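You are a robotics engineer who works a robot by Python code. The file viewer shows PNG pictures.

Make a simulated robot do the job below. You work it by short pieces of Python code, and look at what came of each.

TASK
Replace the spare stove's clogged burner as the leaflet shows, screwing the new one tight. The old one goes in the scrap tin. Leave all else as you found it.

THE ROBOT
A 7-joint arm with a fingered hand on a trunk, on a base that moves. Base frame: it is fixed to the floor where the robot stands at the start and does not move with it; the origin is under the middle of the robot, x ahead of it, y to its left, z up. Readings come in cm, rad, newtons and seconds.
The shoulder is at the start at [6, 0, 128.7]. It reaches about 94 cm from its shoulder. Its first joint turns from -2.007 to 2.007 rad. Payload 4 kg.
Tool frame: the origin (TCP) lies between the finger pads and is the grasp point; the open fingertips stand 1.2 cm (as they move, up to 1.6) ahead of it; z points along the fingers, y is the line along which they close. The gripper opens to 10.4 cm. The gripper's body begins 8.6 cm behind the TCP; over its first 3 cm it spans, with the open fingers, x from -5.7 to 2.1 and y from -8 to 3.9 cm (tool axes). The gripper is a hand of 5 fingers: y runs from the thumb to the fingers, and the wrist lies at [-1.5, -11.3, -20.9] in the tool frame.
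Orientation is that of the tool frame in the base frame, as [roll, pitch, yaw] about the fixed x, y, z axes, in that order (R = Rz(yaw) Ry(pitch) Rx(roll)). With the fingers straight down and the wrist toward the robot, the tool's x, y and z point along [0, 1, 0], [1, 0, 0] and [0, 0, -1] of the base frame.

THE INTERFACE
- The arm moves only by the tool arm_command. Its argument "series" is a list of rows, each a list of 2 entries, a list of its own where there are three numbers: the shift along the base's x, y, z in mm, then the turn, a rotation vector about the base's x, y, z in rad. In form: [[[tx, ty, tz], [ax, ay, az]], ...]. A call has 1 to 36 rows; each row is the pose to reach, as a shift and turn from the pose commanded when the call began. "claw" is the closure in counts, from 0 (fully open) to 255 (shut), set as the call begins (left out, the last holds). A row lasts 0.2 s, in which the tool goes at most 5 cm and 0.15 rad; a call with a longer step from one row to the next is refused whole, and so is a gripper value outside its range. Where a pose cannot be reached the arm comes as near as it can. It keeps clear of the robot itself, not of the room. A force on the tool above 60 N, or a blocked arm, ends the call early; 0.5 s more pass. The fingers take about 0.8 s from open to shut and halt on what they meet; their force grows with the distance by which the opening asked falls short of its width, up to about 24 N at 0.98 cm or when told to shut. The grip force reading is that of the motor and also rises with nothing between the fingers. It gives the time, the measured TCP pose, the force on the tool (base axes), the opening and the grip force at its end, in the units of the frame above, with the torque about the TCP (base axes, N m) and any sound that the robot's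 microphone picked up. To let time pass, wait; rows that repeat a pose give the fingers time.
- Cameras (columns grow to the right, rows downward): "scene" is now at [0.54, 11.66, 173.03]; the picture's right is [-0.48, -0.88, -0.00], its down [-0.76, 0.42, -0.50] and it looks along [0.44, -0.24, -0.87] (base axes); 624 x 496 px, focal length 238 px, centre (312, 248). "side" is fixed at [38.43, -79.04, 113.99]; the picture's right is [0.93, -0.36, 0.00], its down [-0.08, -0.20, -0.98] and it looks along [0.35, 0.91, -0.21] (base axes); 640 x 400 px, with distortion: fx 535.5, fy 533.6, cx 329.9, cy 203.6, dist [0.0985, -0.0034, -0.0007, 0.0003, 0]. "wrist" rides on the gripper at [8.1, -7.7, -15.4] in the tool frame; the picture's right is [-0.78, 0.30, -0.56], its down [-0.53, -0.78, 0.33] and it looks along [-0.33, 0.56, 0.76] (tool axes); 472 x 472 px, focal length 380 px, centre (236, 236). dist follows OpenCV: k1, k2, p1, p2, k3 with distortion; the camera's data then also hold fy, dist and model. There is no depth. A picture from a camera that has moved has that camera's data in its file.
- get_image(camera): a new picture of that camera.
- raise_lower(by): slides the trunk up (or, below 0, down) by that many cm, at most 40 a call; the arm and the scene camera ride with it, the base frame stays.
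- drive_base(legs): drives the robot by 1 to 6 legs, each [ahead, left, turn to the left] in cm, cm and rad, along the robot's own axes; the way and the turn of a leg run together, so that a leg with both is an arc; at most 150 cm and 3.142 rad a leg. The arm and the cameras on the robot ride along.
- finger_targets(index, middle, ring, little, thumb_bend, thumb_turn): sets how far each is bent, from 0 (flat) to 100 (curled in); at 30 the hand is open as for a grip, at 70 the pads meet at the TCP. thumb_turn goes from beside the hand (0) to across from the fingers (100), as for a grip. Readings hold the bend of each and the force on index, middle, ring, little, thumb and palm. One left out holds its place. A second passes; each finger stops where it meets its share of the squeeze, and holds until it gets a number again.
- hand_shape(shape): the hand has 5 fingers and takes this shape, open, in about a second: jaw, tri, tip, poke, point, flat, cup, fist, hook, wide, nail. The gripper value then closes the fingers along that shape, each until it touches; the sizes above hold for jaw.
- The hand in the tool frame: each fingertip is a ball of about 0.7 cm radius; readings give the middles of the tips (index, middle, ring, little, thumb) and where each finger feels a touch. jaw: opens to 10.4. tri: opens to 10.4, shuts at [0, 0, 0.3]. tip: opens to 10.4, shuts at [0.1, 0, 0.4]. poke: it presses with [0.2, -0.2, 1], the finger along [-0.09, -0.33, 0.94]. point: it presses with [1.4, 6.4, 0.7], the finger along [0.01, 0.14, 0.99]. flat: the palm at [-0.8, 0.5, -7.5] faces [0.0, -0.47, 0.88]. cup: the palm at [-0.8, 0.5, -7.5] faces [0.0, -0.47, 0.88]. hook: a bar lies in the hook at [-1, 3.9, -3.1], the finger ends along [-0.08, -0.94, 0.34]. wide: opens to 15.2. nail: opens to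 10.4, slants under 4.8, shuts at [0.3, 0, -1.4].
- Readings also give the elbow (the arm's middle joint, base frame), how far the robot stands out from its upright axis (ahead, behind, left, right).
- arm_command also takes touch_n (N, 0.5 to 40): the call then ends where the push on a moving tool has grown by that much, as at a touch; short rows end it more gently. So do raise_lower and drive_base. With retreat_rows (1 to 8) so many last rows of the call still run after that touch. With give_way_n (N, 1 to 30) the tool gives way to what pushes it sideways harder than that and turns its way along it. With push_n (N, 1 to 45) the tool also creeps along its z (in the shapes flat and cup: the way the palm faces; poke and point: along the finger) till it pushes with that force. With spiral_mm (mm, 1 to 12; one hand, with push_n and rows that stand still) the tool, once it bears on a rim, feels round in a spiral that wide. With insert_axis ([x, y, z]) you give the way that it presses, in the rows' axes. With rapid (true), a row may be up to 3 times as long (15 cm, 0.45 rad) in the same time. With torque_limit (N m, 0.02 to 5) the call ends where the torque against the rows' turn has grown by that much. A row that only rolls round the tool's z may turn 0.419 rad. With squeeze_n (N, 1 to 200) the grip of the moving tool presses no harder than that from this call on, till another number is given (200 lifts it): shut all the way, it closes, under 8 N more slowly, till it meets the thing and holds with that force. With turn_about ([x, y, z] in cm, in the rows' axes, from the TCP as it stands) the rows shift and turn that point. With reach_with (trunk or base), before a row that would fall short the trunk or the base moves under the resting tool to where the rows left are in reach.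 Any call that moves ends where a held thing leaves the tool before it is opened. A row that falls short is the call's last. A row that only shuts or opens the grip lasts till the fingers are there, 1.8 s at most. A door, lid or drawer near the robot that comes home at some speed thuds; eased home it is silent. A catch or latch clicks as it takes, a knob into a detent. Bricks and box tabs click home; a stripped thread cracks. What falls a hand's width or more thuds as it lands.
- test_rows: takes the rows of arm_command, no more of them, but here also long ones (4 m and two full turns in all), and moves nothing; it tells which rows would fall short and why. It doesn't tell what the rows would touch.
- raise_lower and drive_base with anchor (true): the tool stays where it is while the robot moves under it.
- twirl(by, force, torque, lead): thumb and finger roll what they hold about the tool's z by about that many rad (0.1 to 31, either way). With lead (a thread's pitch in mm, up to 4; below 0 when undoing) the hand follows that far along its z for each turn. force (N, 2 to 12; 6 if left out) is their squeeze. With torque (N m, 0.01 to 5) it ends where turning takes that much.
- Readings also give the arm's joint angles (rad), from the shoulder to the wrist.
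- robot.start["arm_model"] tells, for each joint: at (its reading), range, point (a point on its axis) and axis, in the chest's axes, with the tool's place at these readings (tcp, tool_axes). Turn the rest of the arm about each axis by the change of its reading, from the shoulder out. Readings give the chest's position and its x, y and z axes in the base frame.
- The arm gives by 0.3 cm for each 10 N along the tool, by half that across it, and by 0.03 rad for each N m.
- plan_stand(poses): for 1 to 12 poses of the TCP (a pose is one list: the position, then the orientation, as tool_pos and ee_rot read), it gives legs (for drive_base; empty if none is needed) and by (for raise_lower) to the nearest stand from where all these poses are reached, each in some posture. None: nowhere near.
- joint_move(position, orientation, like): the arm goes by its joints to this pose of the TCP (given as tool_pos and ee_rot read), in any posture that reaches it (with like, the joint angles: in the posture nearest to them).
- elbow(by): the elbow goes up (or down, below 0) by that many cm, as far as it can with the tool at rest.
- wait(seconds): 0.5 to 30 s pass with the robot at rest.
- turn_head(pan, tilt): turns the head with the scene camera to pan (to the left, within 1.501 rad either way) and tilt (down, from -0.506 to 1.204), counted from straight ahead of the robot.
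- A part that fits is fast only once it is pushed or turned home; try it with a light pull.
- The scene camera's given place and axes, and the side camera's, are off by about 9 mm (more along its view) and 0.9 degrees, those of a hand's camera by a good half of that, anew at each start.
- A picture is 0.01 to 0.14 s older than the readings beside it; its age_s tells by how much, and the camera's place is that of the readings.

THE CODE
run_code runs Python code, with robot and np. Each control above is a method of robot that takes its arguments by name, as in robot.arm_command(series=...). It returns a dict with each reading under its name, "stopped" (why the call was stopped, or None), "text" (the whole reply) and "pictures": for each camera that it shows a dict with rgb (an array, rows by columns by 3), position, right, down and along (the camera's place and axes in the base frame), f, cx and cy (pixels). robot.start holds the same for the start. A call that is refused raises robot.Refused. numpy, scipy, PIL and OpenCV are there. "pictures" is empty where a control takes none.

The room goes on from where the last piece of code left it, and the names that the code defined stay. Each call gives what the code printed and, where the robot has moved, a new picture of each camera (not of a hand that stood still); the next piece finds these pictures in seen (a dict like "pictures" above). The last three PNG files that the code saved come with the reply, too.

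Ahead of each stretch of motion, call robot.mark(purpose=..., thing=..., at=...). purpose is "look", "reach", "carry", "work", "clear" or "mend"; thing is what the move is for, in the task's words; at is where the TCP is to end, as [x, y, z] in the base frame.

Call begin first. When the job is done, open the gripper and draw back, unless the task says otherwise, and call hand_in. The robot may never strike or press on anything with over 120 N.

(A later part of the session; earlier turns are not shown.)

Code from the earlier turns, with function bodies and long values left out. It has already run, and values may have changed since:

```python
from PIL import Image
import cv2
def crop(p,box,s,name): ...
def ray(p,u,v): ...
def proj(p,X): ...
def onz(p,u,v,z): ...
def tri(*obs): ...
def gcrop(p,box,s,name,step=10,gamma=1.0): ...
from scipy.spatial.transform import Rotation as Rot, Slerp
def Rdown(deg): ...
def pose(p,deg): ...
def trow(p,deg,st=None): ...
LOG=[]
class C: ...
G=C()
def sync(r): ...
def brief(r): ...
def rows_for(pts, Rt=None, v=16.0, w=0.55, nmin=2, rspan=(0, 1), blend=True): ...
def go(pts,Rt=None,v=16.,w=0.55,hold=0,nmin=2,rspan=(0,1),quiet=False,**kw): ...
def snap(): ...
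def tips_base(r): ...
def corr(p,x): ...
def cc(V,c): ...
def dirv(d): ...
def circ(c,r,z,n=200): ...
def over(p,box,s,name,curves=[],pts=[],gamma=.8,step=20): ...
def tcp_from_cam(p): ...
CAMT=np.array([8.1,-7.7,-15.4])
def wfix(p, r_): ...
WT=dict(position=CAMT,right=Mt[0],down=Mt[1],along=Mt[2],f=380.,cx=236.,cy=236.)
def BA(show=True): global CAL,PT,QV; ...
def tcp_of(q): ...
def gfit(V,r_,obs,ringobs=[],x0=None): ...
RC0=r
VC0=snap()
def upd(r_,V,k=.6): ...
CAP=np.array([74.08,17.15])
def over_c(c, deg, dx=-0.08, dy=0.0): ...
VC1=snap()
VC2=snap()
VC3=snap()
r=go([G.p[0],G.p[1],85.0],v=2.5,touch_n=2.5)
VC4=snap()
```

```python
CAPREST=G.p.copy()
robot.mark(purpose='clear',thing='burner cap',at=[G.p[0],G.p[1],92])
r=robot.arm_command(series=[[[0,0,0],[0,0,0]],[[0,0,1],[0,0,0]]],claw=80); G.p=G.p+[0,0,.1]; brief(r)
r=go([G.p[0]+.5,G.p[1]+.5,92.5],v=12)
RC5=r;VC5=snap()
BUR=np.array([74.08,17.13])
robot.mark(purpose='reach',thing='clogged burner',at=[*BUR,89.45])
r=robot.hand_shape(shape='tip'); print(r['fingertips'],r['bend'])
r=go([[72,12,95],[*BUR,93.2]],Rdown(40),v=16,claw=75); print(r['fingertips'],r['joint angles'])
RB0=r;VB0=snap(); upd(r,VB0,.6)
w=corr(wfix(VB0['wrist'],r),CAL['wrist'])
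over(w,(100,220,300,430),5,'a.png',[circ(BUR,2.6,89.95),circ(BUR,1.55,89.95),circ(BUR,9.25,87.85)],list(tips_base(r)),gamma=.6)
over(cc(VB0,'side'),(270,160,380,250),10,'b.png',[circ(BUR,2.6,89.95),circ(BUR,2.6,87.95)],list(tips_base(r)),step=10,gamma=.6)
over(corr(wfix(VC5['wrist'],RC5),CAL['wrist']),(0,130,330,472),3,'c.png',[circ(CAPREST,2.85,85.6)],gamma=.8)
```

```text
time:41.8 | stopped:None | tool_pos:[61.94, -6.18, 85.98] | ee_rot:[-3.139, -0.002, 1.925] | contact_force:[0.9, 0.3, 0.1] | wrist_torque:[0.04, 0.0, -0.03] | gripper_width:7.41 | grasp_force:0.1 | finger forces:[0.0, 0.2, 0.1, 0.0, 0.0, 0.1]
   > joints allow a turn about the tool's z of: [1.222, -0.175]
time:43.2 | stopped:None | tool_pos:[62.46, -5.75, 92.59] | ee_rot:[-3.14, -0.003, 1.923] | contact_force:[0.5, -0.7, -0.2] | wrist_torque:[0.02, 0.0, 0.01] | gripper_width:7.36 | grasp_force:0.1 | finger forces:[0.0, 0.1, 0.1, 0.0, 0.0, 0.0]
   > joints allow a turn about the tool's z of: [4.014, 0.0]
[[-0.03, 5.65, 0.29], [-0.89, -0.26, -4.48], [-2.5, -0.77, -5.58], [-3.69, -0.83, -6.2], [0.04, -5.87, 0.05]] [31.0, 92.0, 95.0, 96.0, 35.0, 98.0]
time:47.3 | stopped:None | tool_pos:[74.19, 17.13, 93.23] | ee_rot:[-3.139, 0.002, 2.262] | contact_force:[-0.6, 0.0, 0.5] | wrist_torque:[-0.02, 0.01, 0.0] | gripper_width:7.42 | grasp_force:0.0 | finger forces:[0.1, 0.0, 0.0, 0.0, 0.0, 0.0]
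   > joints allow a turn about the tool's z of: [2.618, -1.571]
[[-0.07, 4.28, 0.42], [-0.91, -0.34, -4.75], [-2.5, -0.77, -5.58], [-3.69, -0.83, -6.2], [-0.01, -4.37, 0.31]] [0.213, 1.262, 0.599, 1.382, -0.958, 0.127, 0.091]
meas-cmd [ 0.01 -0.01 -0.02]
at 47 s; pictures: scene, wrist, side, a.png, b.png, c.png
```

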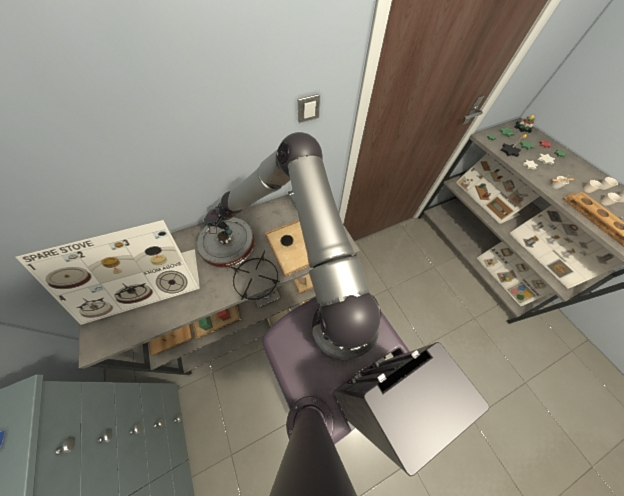

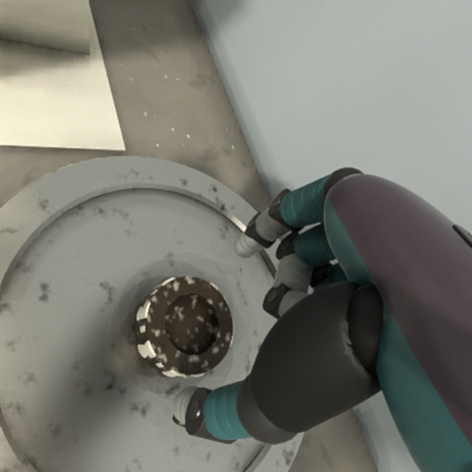

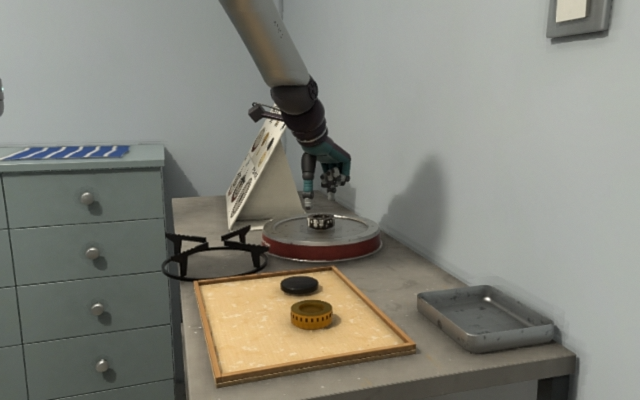

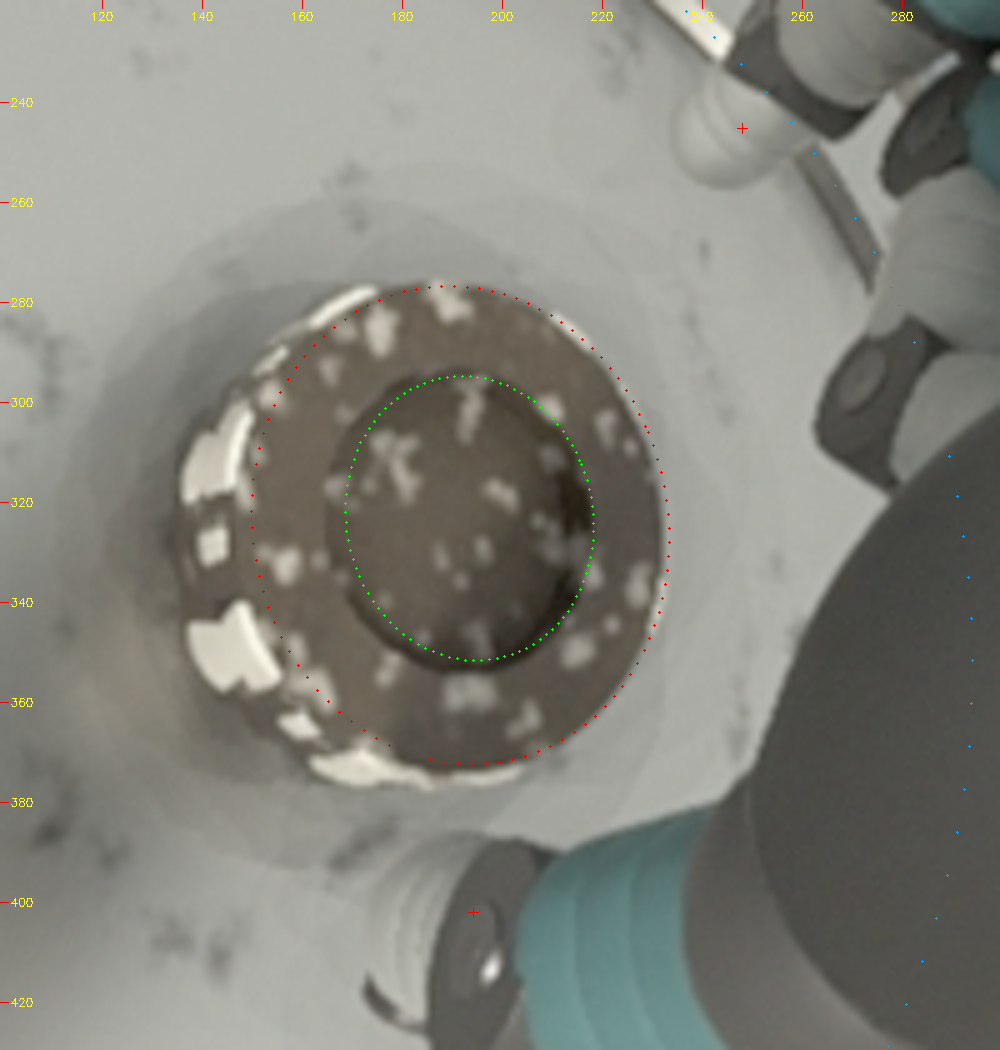

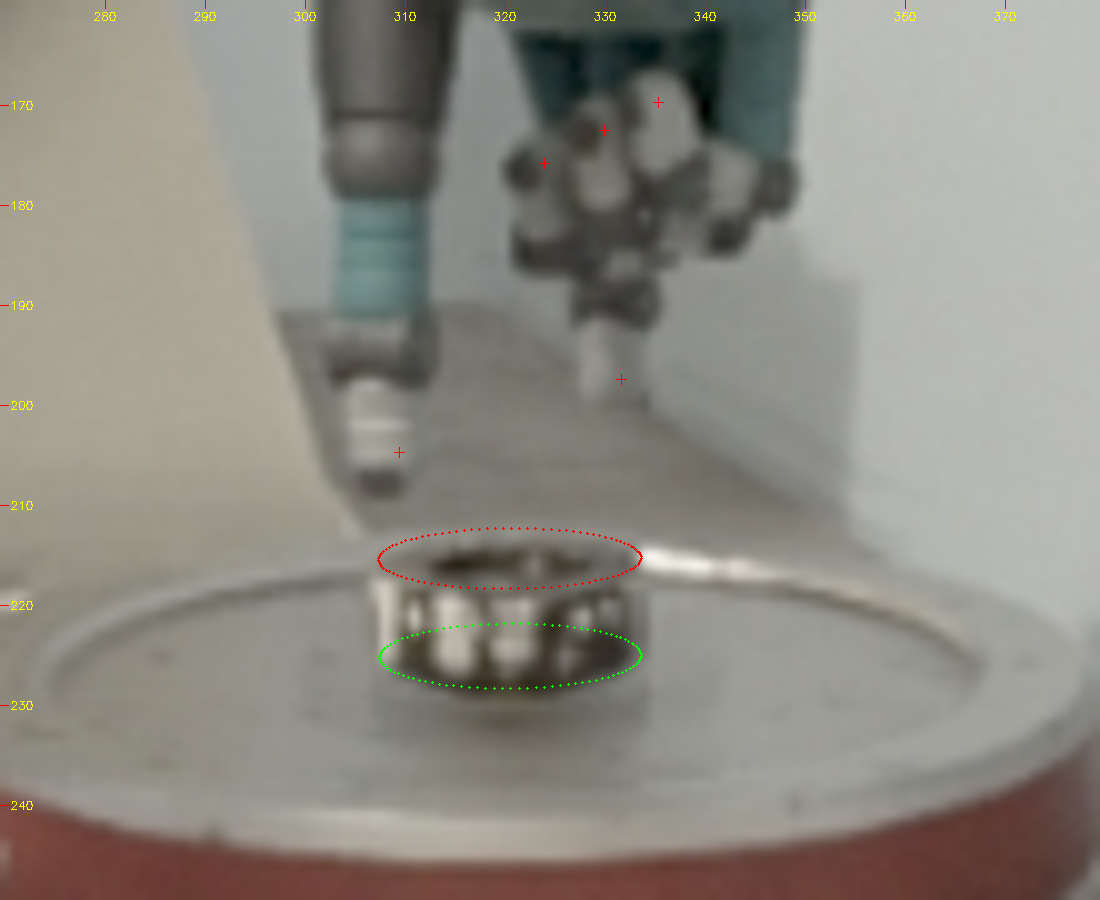

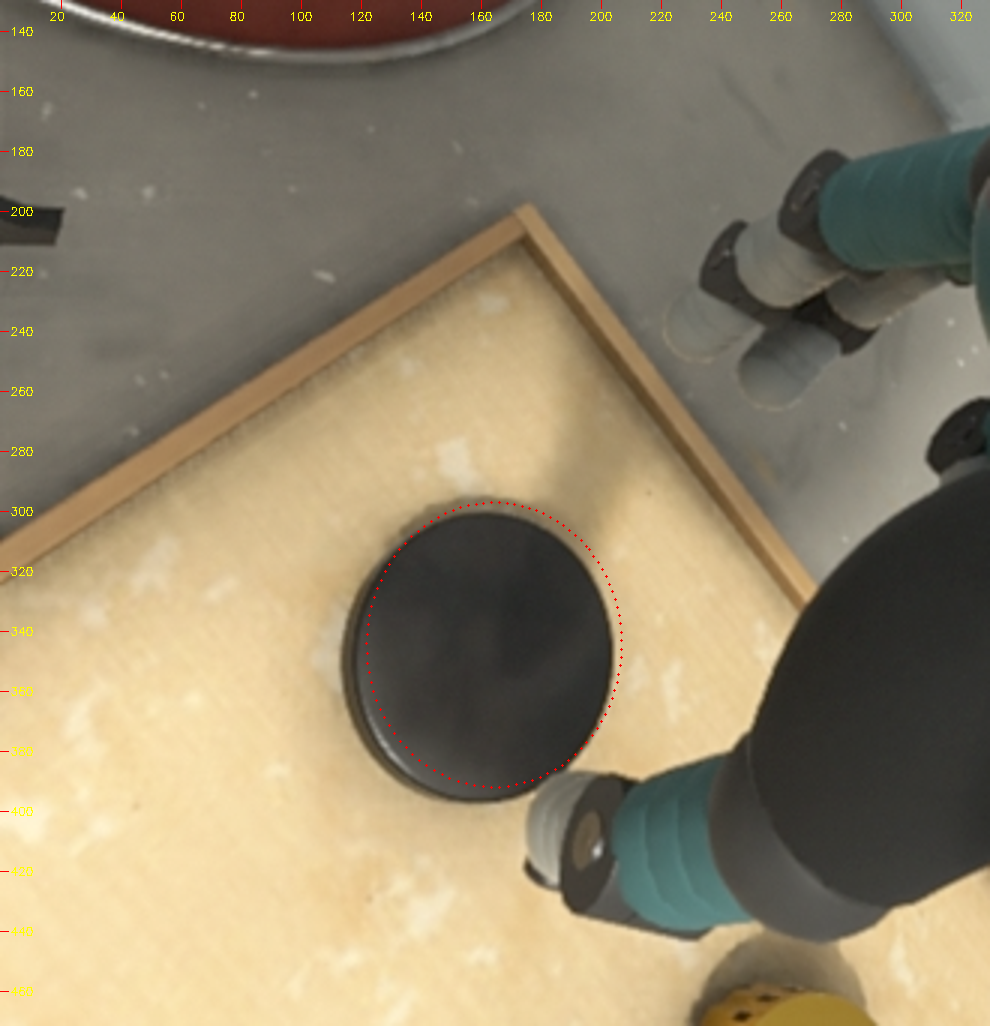

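```python
BUR=np.array([74.02,17.16])
r=go([*over_c(BUR,40,-0.03,-0.08),89.4],v=8)
r=robot.arm_command(series=[[[0,0,0],[0,0,0]]]*3,claw=255,squeeze_n=18); print(r['text'])
RB1=r;VB1=snap()
gcrop(VB1['side'],(270,160,380,250),10,'a.png',gamma=.6)
gcrop(VB1['wrist'],(120,220,320,430),5,'b.png',gamma=.6)
```

```text
time:48.9 | stopped:None | tool_pos:[74.19, 17.32, 89.37] | ee_rot:[3.141, 0.002, 2.259] | contact_force:[-0.7, 0.3, -0.7] | wrist_torque:[-0.02, -0.05, -0.01] | gripper_width:7.42 | grasp_force:0.1 | finger forces:[0.0, 0.1, 0.0, 0.1, 0.0, 0.0]
   > joints allow a turn about the tool's z of: [2.618, -1.396]
time: 51.2
tool_pos: [74.2, 17.28, 89.36]
ee_rot: [-3.141, 0.002, 2.266]
contact_force: [1.5, 0.5, 0.0]
mean force: [0.6, 0.09, -0.13]
wrist_torque: [0.03, -0.01, -0.04]
gripper_width: 4.46
grasp_force: 17.9
shape: tip
bend: [53.0, 98.0, 99.0, 100.0, 55.0, 100.0]
finger forces: [18.6, 0.1, 0.0, 0.0, 16.6, 0.0]
fingertips: [[0.09, 2.88, 0.37], [-0.85, -0.4, -5.46], [-2.52, -0.69, -6.29], [-3.61, -0.84, -6.7], [0.12, -3.2, 0.27]]
touch: [[0.11, 2.67, 0.43], -, -, -, [0.18, -2.75, 0.34]]
joint angles: [0.18, 1.337, 0.553, 1.333, -0.965, 0.075, 0.084]
elbow: [48.41, -5.87, 136.77]
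joints allow a turn about the tool's z of: [2.618, -1.396]
trunk travel left (down, up): [-86.7, 12.3]
robot x, y, heading: [8.33, 0.15, -0.001]
stands out: [71.0, 27.6, 27.6, 27.6]
chest position: [9.24, 0.16, 128.66]
chest axes: [[1.0, 0.0, -0.0025], [0.0, 1.0, -0.0008], [0.0025, 0.0008, 1.0]]
head pan, tilt: [-0.501, 1.045]
at 51 s; pictures: scene, wrist, side, a.png, b.png
```

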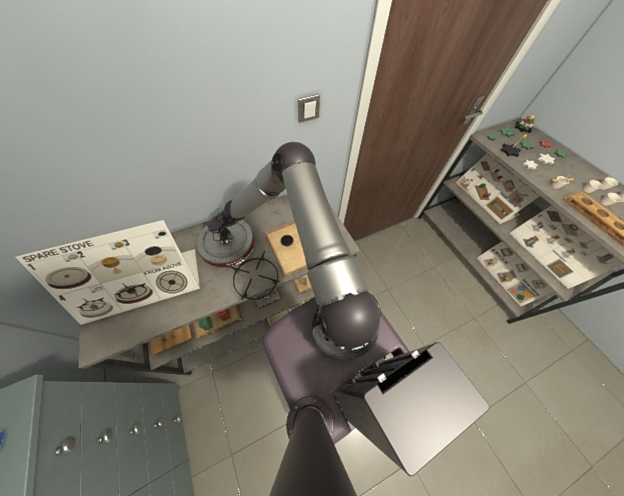

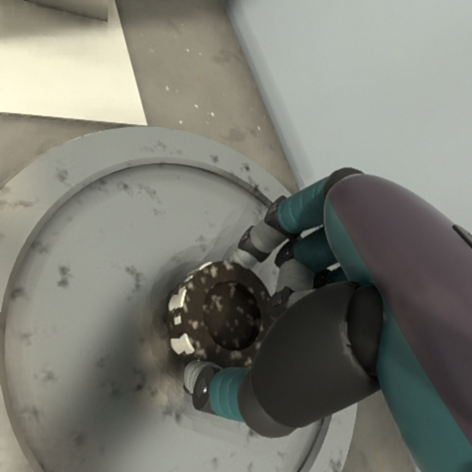

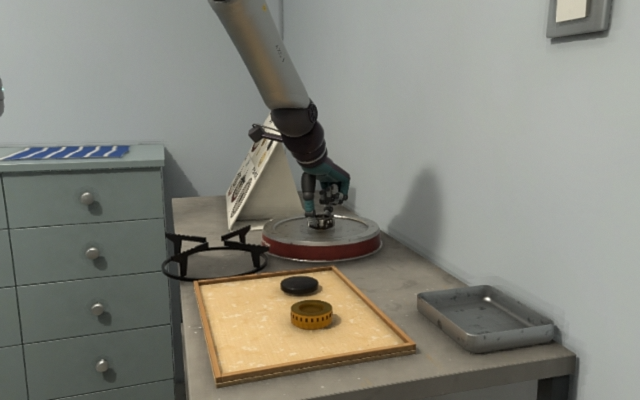

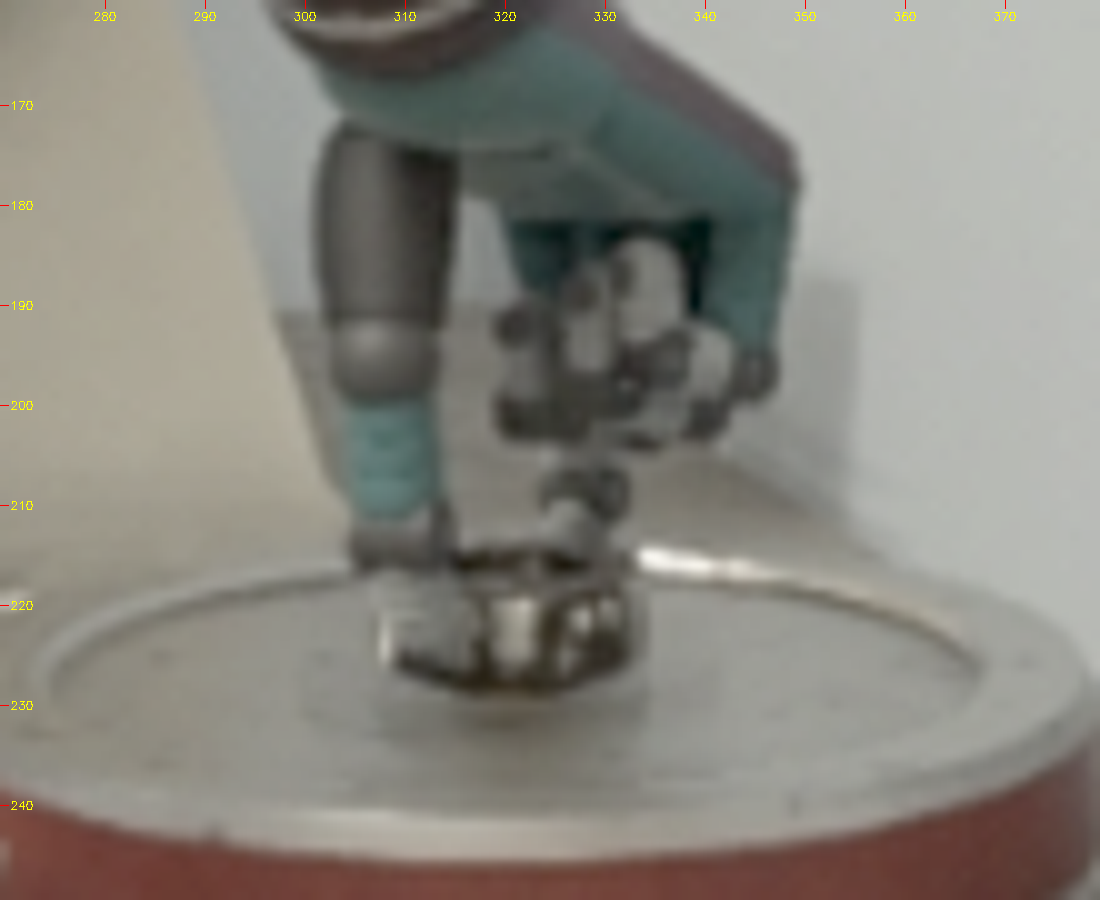

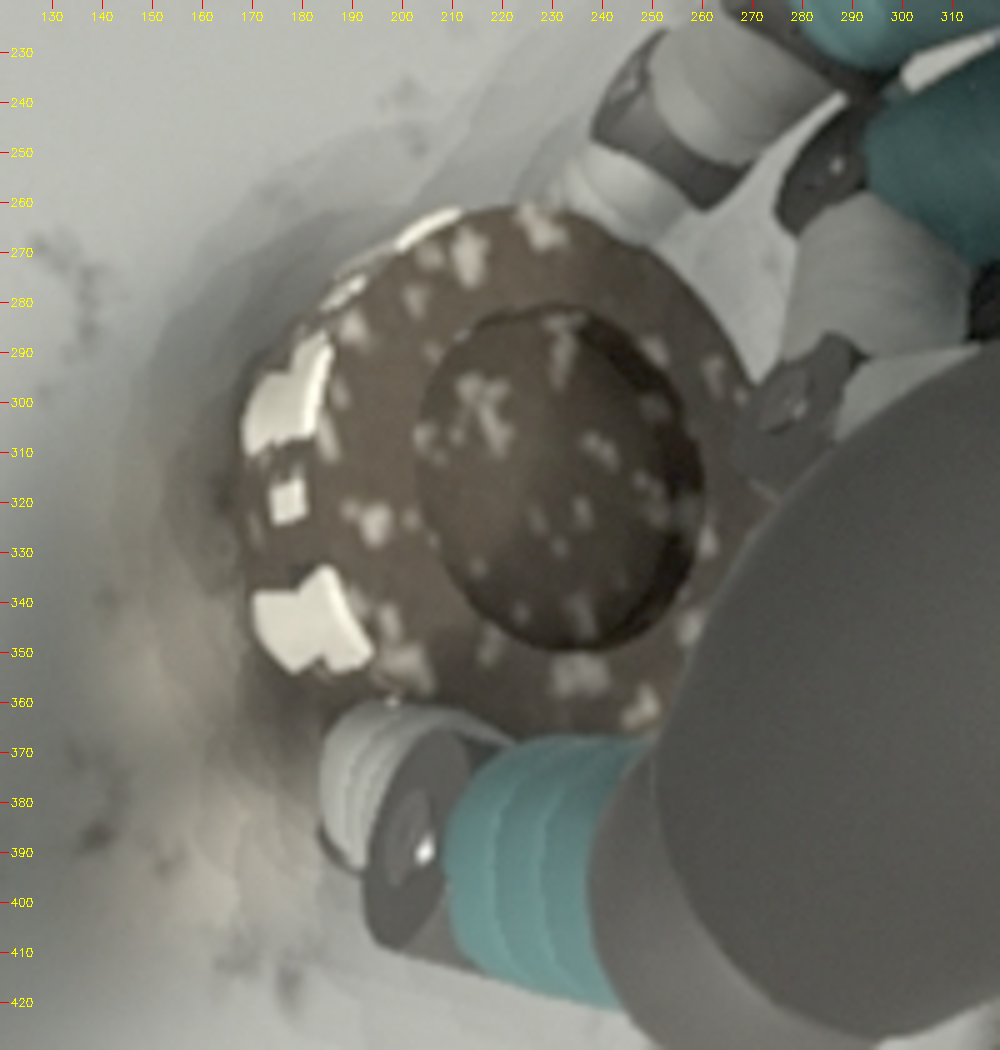

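```python
def turn(ang,step=.04,dz=0,**kw):
    n=int(np.ceil(abs(ang)/step))
    rows=[[[0,0,dz*10*i/n],[0,0,ang*i/n]] for i in range(1,n+1)]
    r=robot.arm_command(series=rows,**kw)
    if r['stopped']: G.R=Rot.from_euler('xyz',[np.pi,0,r['ee_rot'][2]]);G.last=r
    else: G.R=Rot.from_rotvec([0,0,ang])*G.R;G.p=G.p+[0,0,dz];G.last=r
    brief(r);return r
def topview(q,c,z,half=3.5,n=420):
    g=np.linspace(half,-half,n);X,Y=np.meshgrid(g,g,indexing='ij')
    uv=proj(q,np.stack([c[0]+X.ravel(),c[1]+Y.ravel(),np.full(n*n,z)],1)).astype(np.float32).reshape(n,n,2)
    return cv2.remap(q['rgb'],uv[...,0],uv[...,1],cv2.INTER_CUBIC)
def wq(V,r_): return corr(wfix(V['wrist'],r_),CAL['wrist'])
def pair(lst,name,c=None):
    c=BUR if c is None else c
    a=np.concatenate([np.concatenate([topview(wq(V,r_),c,89.95),topview(wq(V,r_),c,87.6,12.5)],0) for V,r_ in lst],1)
    Image.fromarray((255*(a/255.)**.7).astype(np.uint8)).save(name)
robot.mark(purpose='work',thing='clogged burner',at=G.p.tolist())
r=turn(.5,step=.03,torque_limit=.15)
RB2=r;VB2=snap();print(r['fingertips'])
pair([(VB0,RB0),(VB1,RB1),(VB2,RB2)],'a.png')
```

```text
time:52.8 | stopped:stopped in row 5: the torque grew by the amount asked; the commanded pose is now the measured one | tool_pos:[74.27, 17.26, 89.35] | ee_rot:[-3.14, 0.003, 2.372] | contact_force:[0.9, -0.5, 1.0] | wrist_torque:[0.03, -0.03, -0.22] | gripper_width:4.42 | grasp_force:17.8 | finger forces:[18.2, 0.0, 0.0, 0.0, 17.4, 0.0]
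   > touch: [[-0.03, 2.66, 0.41], -, -, -, [0.38, -2.69, 0.32]]
   > joints allow a turn about the tool's z of: [0.0, -1.396]
[[0.03, 2.94, 0.4], [-0.92, -0.18, -5.88], [-2.5, -0.35, -6.58], [-3.64, -0.66, -7.07], [0.41, -3.11, 0.31]]
at 53 s; pictures: scene, wrist, side, a.png
```

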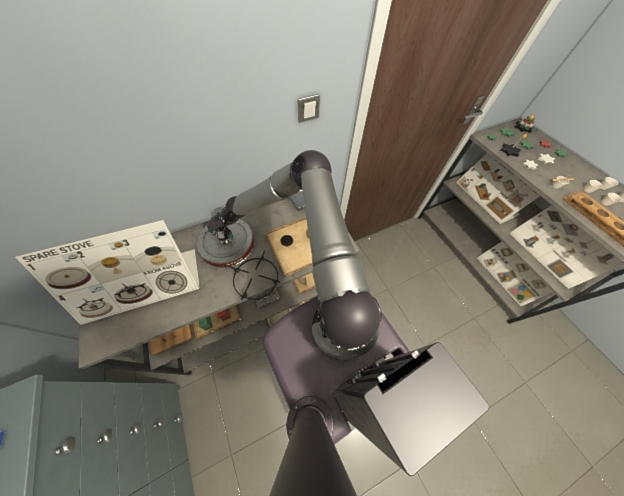

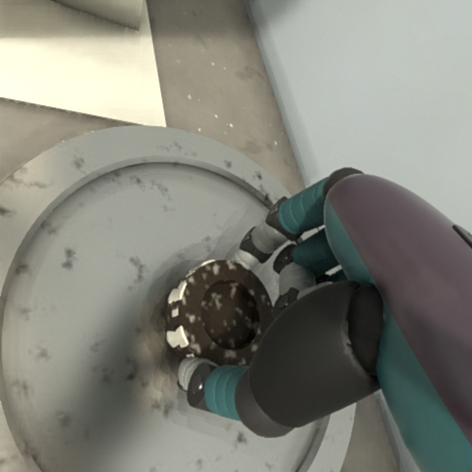

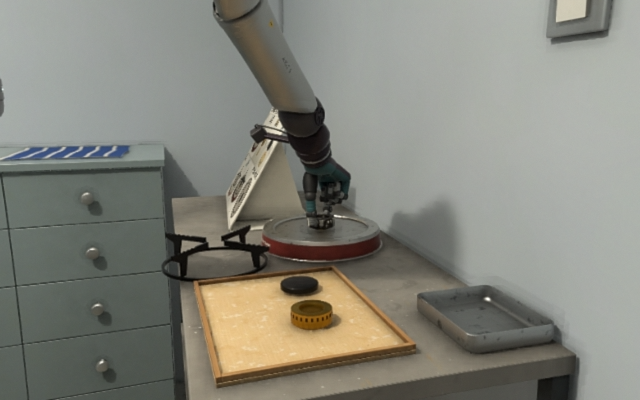

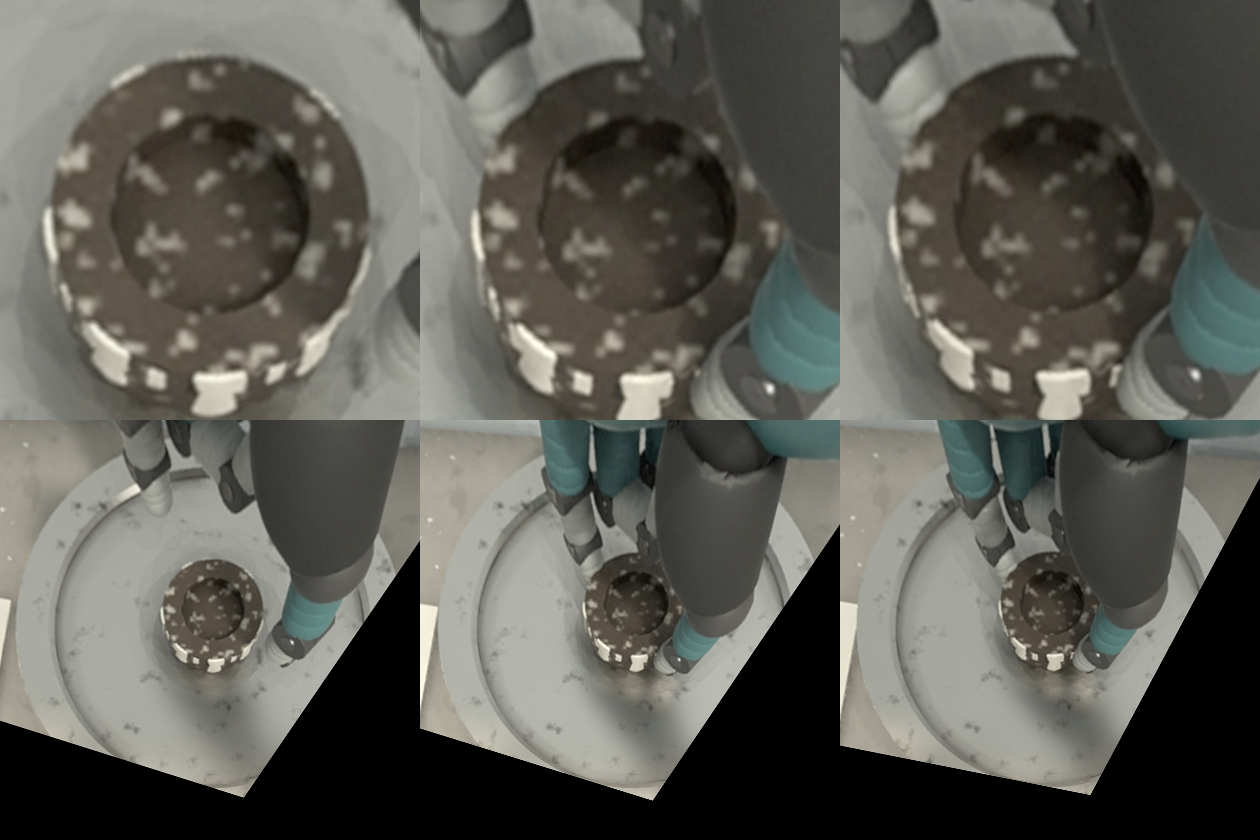

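```python
r=turn(.4,step=.03,torque_limit=.13)
RB3=r;VB3=snap();print(r['fingertips'])
pair([(VB1,RB1),(VB2,RB2),(VB3,RB3)],'a.png')
```

```text
time:56.8 | stopped:None | tool_pos:[74.07, 17.2, 89.47] | ee_rot:[-3.138, -0.001, 2.771] | contact_force:[-2.8, 2.8, 0.3] | wrist_torque:[0.03, 0.04, -0.01] | gripper_width:4.47 | grasp_force:18.2 | finger forces:[18.4, 0.0, 0.0, 0.0, 17.2, 0.0]
   > touch: [[0.12, 2.46, 0.4], -, -, -, [0.05, -2.7, 0.23]]
   > joints allow a turn about the tool's z of: [0.349, -0.873]
[[0.19, 2.91, 0.49], [-0.92, -0.18, -5.88], [-2.5, -0.35, -6.58], [-3.64, -0.66, -7.07], [0.02, -3.21, 0.34]]
at 57 s; pictures: scene, wrist, side, a.png
```

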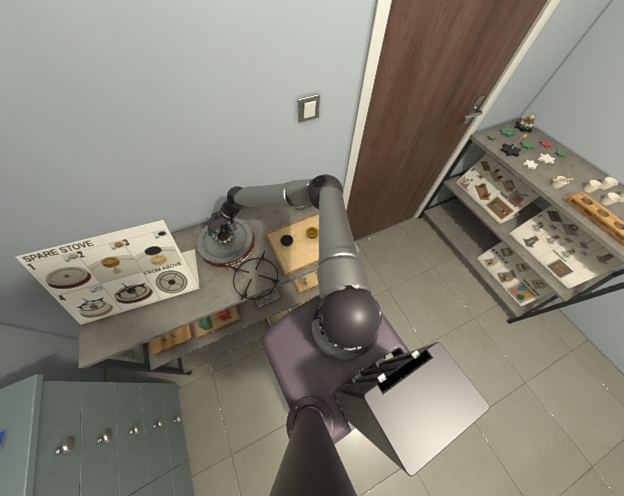

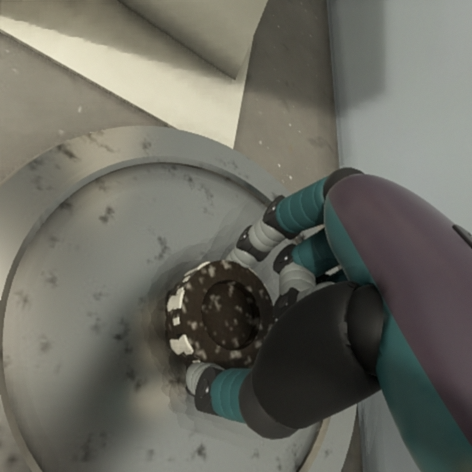

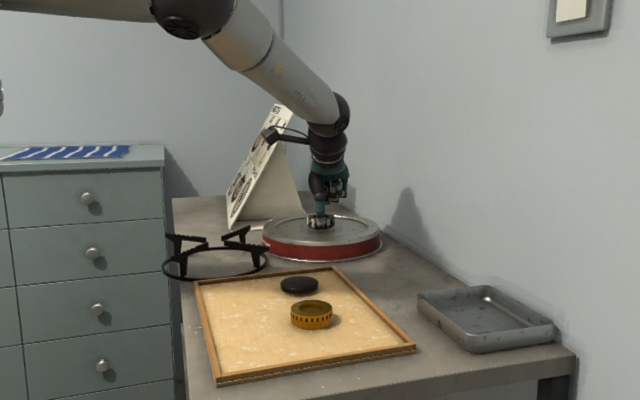

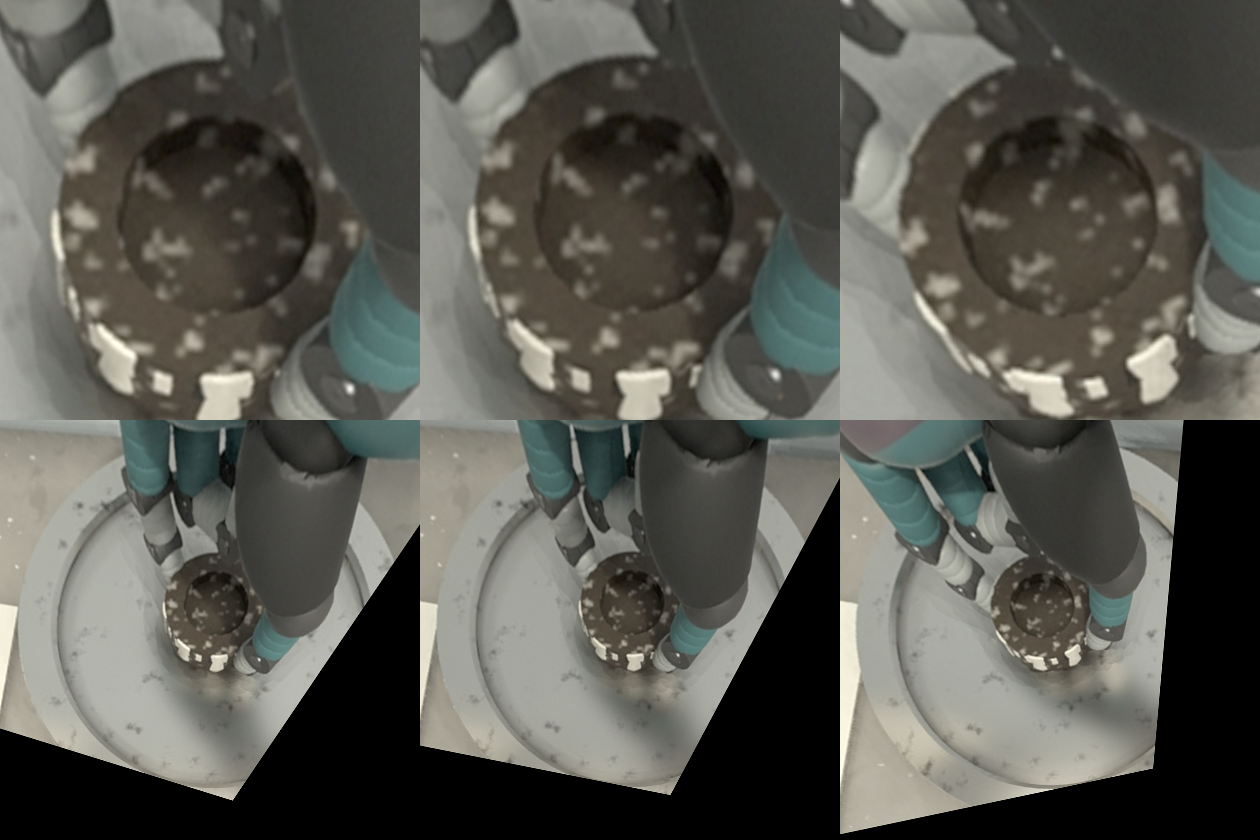

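```python
r=go(G.p+[-.06,.06,0],nmin=1)
r=robot.twirl(by=-6.3,lead=-1.5,force=7); print(r['text'])
RB4=r;VB4=snap()
pair([(VB3,RB3),(VB4,RB4)],'a.png')
gcrop(VB4['side'],(270,160,380,250),10,'b.png',gamma=.6)
```

```text
time:57.4 | stopped:None | tool_pos:[74.0, 17.34, 89.38] | ee_rot:[-3.138, 0.001, 2.773] | contact_force:[-2.1, 2.7, -0.8] | wrist_torque:[0.02, 0.03, 0.05] | gripper_width:4.41 | grasp_force:18.5 | finger forces:[18.6, 0.0, 0.1, 0.0, 17.7, 0.0]
   > touch: [[0.01, 2.51, 0.41], -, -, -, [-0.03, -2.7, 0.34]]
   > joints allow a turn about the tool's z of: [0.349, -0.873]
time: 125.9
tool_pos: [74.14, 17.37, 89.82]
ee_rot: [-3.14, -0.013, -2.996]
contact_force: [-0.8, 0.7, 0.1]
mean force: [0.01, -0.22, -0.39]
wrist_torque: [0.0, 0.01, 0.0]
gripper_width: 6.07
grasp_force: 0.1
shape: tip
bend: [47.0, 93.0, 95.0, 96.0, 46.0, 100.0]
finger forces: [0.0, 0.0, 0.0, 0.0, 0.0, 0.0]
fingertips: [[-0.04, 3.62, 0.44], [-0.79, -0.47, -4.72], [-2.45, -0.73, -5.56], [-3.58, -0.81, -6.2], [0.12, -3.88, 0.35]]
joint angles: [0.257, 1.7, 1.15, 0.757, -0.644, 1.075, -1.539]
elbow: [48.64, -8.6, 123.66]
trunk travel left (down, up): [-86.3, 12.7]
robot x, y, heading: [8.33, 0.15, -0.001]
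stands out: [73.4, 27.6, 27.6, 27.6]
chest position: [9.19, 0.03, 128.3]
chest axes: [[1.0, 0.0, -0.0023], [0.0, 1.0, -0.0006], [0.0023, 0.0006, 1.0]]
head pan, tilt: [-0.501, 1.045]
fingers rolled: -4.189
strokes: 8
at 126 s; pictures: scene, wrist, side, a.png, b.png
```

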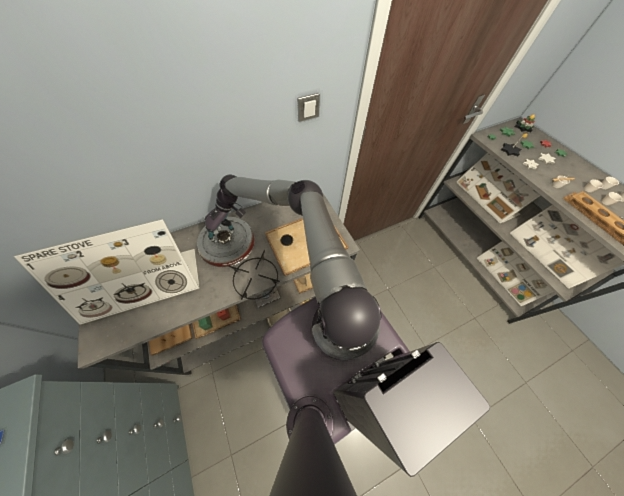

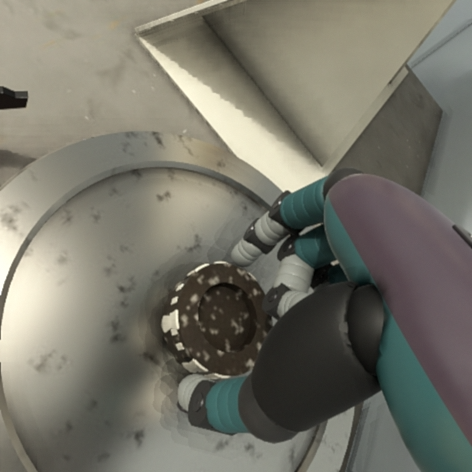

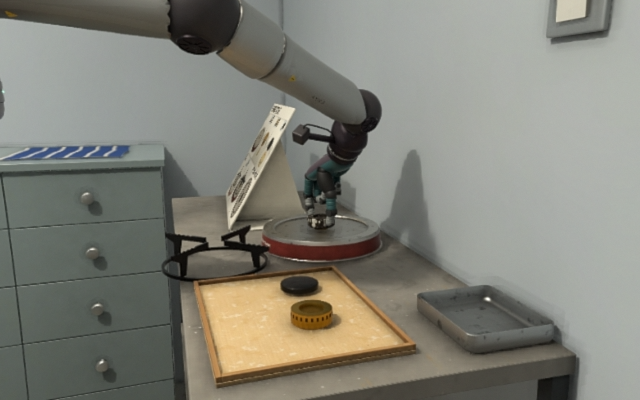

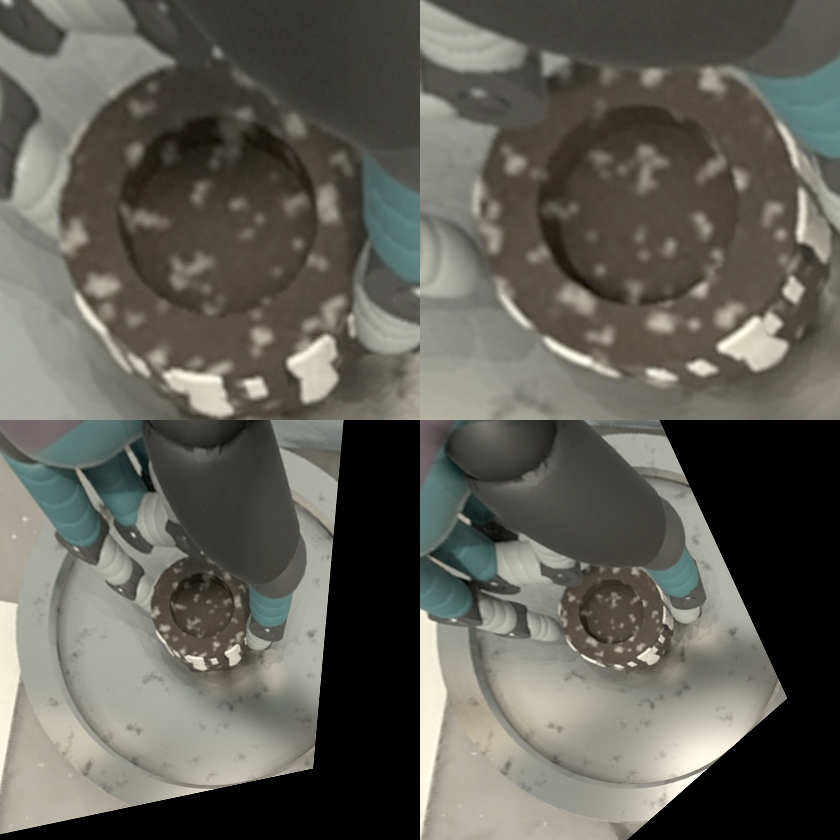

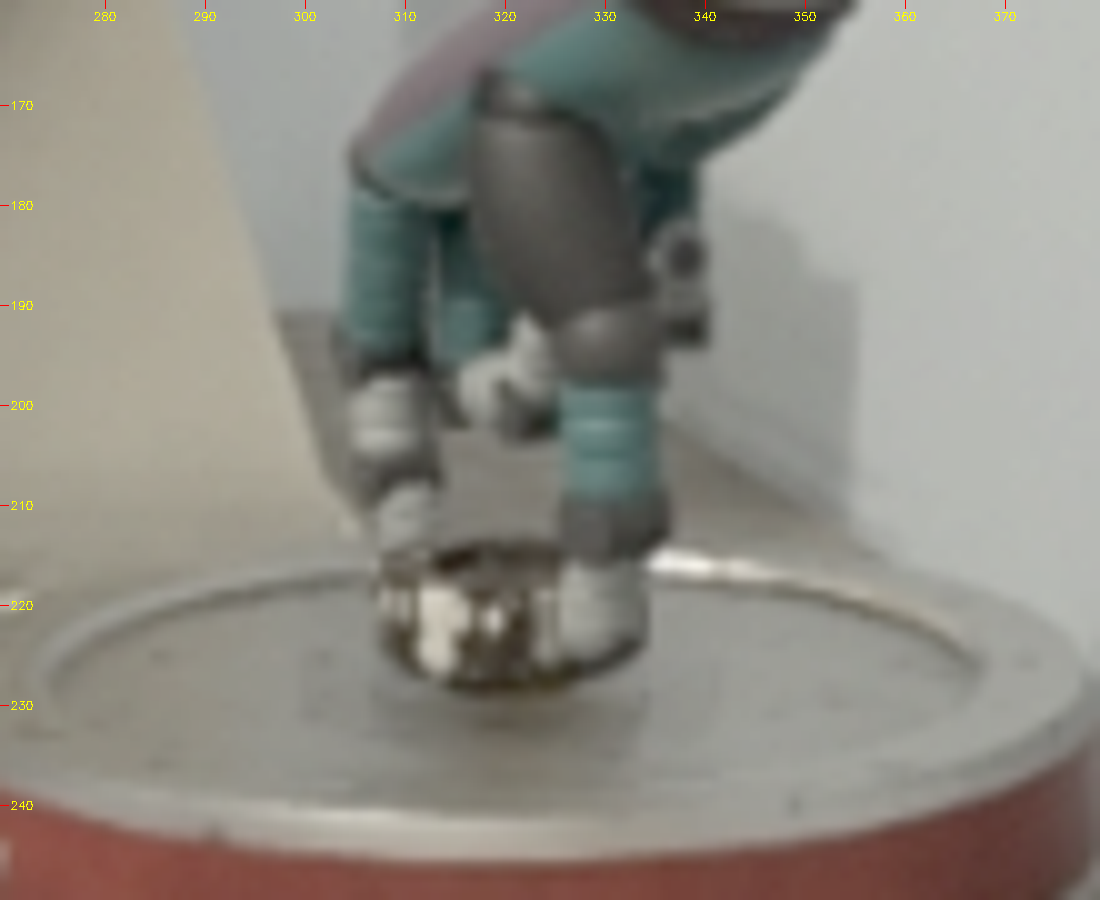

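```python
print('leaflet top right',tri((QV['s'],296,108),(QV['c0'],157,201.5)),'bottom',tri((QV['s'],229,231),(QV['c0'],193,270.5)))
sync(RB4); upd(RB4,VB4,1.0)
def yaw_now(): 
    y=G.R.apply([0,1,0]); return np.degrees(np.arctan2(y[1],y[0]))
print(G.p,yaw_now())
def sweep_rows(deg,pe=None,peak=.15,pre=0,hold=0):
    pe=G.p if pe is None else np.array(pe,float)
    Rt=Rdown(deg); rv=(Rt*G.R.inv()).as_rotvec(); A=np.linalg.norm(rv)
    n=max(2,int(np.ceil(A/peak/.8)))
    t=np.linspace(0,1,2001); vel=np.clip(np.minimum(t,1-t)/.2,0,1); U=np.cumsum(vel);U/=U[-1]
    rows=[[[0,0,0],[0,0,0]]]*pre
    for i in range(1,n+1):
        u=np.interp(i/n,t,U); rows.append([((pe-G.p)*10*u).tolist(),(rv*u).tolist()])
    return rows+[rows[-1]]*hold,pe,Rt
def sweep(deg,pe=None,peak=.148,pre=0,hold=0,**kw):
    rows,pe,Rt=sweep_rows(deg,pe,peak,pre,hold)
    r=robot.arm_command(series=rows,**kw)
    if r['stopped'] or 'push_n' in kw: sync(r)
    else: G.p,G.R,G.last=pe,Rt,r
    LOG.append(r);brief(r);return r
rows,_,_=sweep_rows(-25); print(len(rows),robot.test_rows(series=rows)['text'])
# burner centre in tool frame from a wrist picture (edge fit of recess and outer rim)
def toolview(V,z,half=3.5,n=420):
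    q=corr(WT,CAL['wrist']);q['rgb']=V['wrist']['rgb']
    g=np.linspace(-half,half,n);Y,X=np.meshgrid(g[::-1],g[::-1],indexing='ij')
    uv=proj(q,np.stack([X.ravel(),Y.ravel(),np.full(n*n,z)],1)).astype(np.float32).reshape(n,n,2)
    a=cv2.remap(q['rgb'],uv[...,0],uv[...,1],cv2.INTER_CUBIC);a=(255*(a/255.)**.7).astype(np.uint8)
    for rr in (1.6,2.6): cv2.circle(a,(n//2,n//2),int(rr/half*n/2),(0,255,0),1)
    return a
Image.fromarray(np.concatenate([toolview(VB1,-.55),toolview(VB3,-.55),toolview(VB4,-.25)],1)).save('a.png')
```

```text
leaflet top right (array([ 73.93,  31.17, 110.47]), [0.01, 0.01]) bottom (array([59.05, 33.77, 84.19]), [0.07, 0.07])
meas-cmd [-0.13 -0.09 -0.07]
[74.01092224 17.27511498 89.74688069] 98.3430308266709
18 every row is in reach
fingertips at the last pose, as now bent (base frame): [[77.5, 15.8, 89.3], [73.4, 16.8, 94.4], [72.4, 15.4, 95.4], [71.9, 14.4, 96.0], [70.6, 19.1, 89.4]]
at 126 s; pictures: scene, wrist, side, a.png
```

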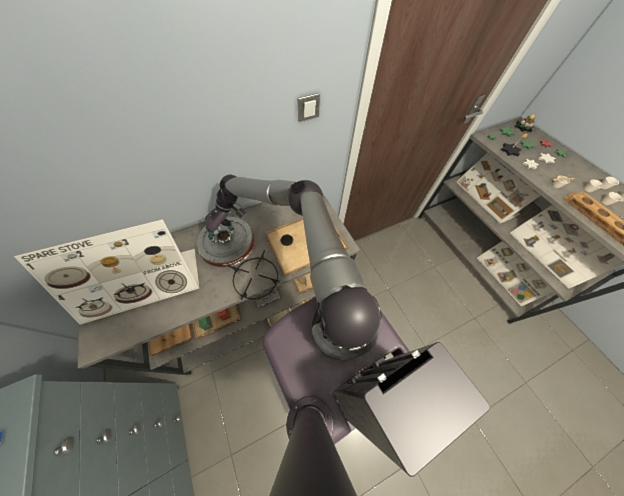

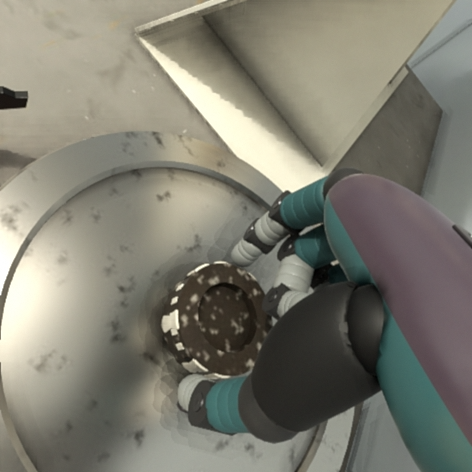

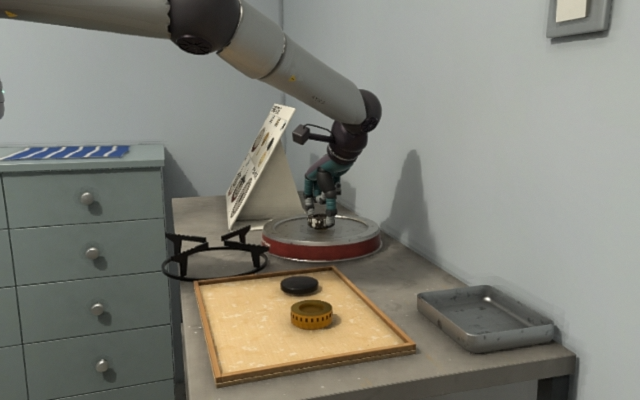

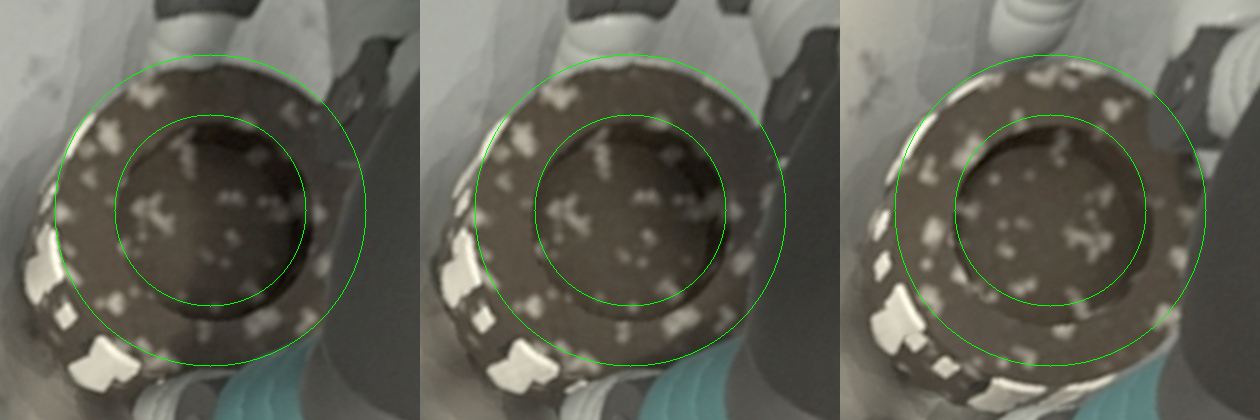

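```python
BUR=np.array([74.05,17.10]); YA,YB=-10,90
def tcp_at(deg,z): return np.r_[over_c(BUR,deg,0.04,-0.08),z]
zg=89.5
def stroke_off(zg,pull=.32):
    sweep(YA,tcp_at(YA,zg),claw=85)
    r=robot.arm_command(series=[[[0,0,0],[0,0,0]]],claw=255,squeeze_n=14); brief(r); V0=snap(); r0=r
    r=sweep(YB,tcp_at(YB,zg+pull),hold=3); V1_=snap()
    return (V0,r0),(V1_,r)
a0,a1=stroke_off(zg)
Image.fromarray(np.concatenate([toolview(a0[0],-.55),toolview(a1[0],-.55)],1)).save('a.png')
pair([a0,a1],'b.png')
```

```text
time:129.7 | stopped:None | tool_pos:[74.33, 17.33, 89.52] | ee_rot:[3.136, 0.002, 1.398] | contact_force:[0.8, 0.5, -0.2] | wrist_torque:[-0.01, 0.03, 0.01] | gripper_width:6.92 | grasp_force:0.0 | finger forces:[0.0, 0.0, 0.0, 0.0, 0.0, 0.0]
   > joints allow a turn about the tool's z of: [1.745, -2.269]
time:131.5 | stopped:None | tool_pos:[74.34, 17.33, 89.5] | ee_rot:[3.136, 0.004, 1.4] | contact_force:[1.1, -0.5, -0.2] | wrist_torque:[-0.01, 0.01, 0.03] | gripper_width:4.58 | grasp_force:13.9 | finger forces:[13.6, 0.0, 0.1, 0.0, 12.4, 0.0]
   > mean force: [0.59, 0.04, -0.1]
   > touch: [[-0.13, 2.67, 0.41], -, -, -, [0.12, -2.64, 0.29]]
   > joints allow a turn about the tool's z of: [1.745, -2.269]
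time:135.3 | stopped:None | tool_pos:[74.14, 17.18, 89.68] | ee_rot:[3.139, 0.003, -3.141] | contact_force:[0.6, -0.7, -4.0] | wrist_torque:[0.01, -0.02, -0.03] | gripper_width:4.48 | grasp_force:14.1 | finger forces:[13.0, 0.1, 0.0, 0.0, 12.9, 0.0]
   > mean force: [-0.3, 0.31, -3.59]
   > touch: [[-0.08, 2.59, 0.35], -, -, -, [0.09, -2.71, 0.3]]
   > joints allow a turn about the tool's z of: [3.491, -0.524]
at 135 s; pictures: scene, wrist, side, a.png, b.png
```

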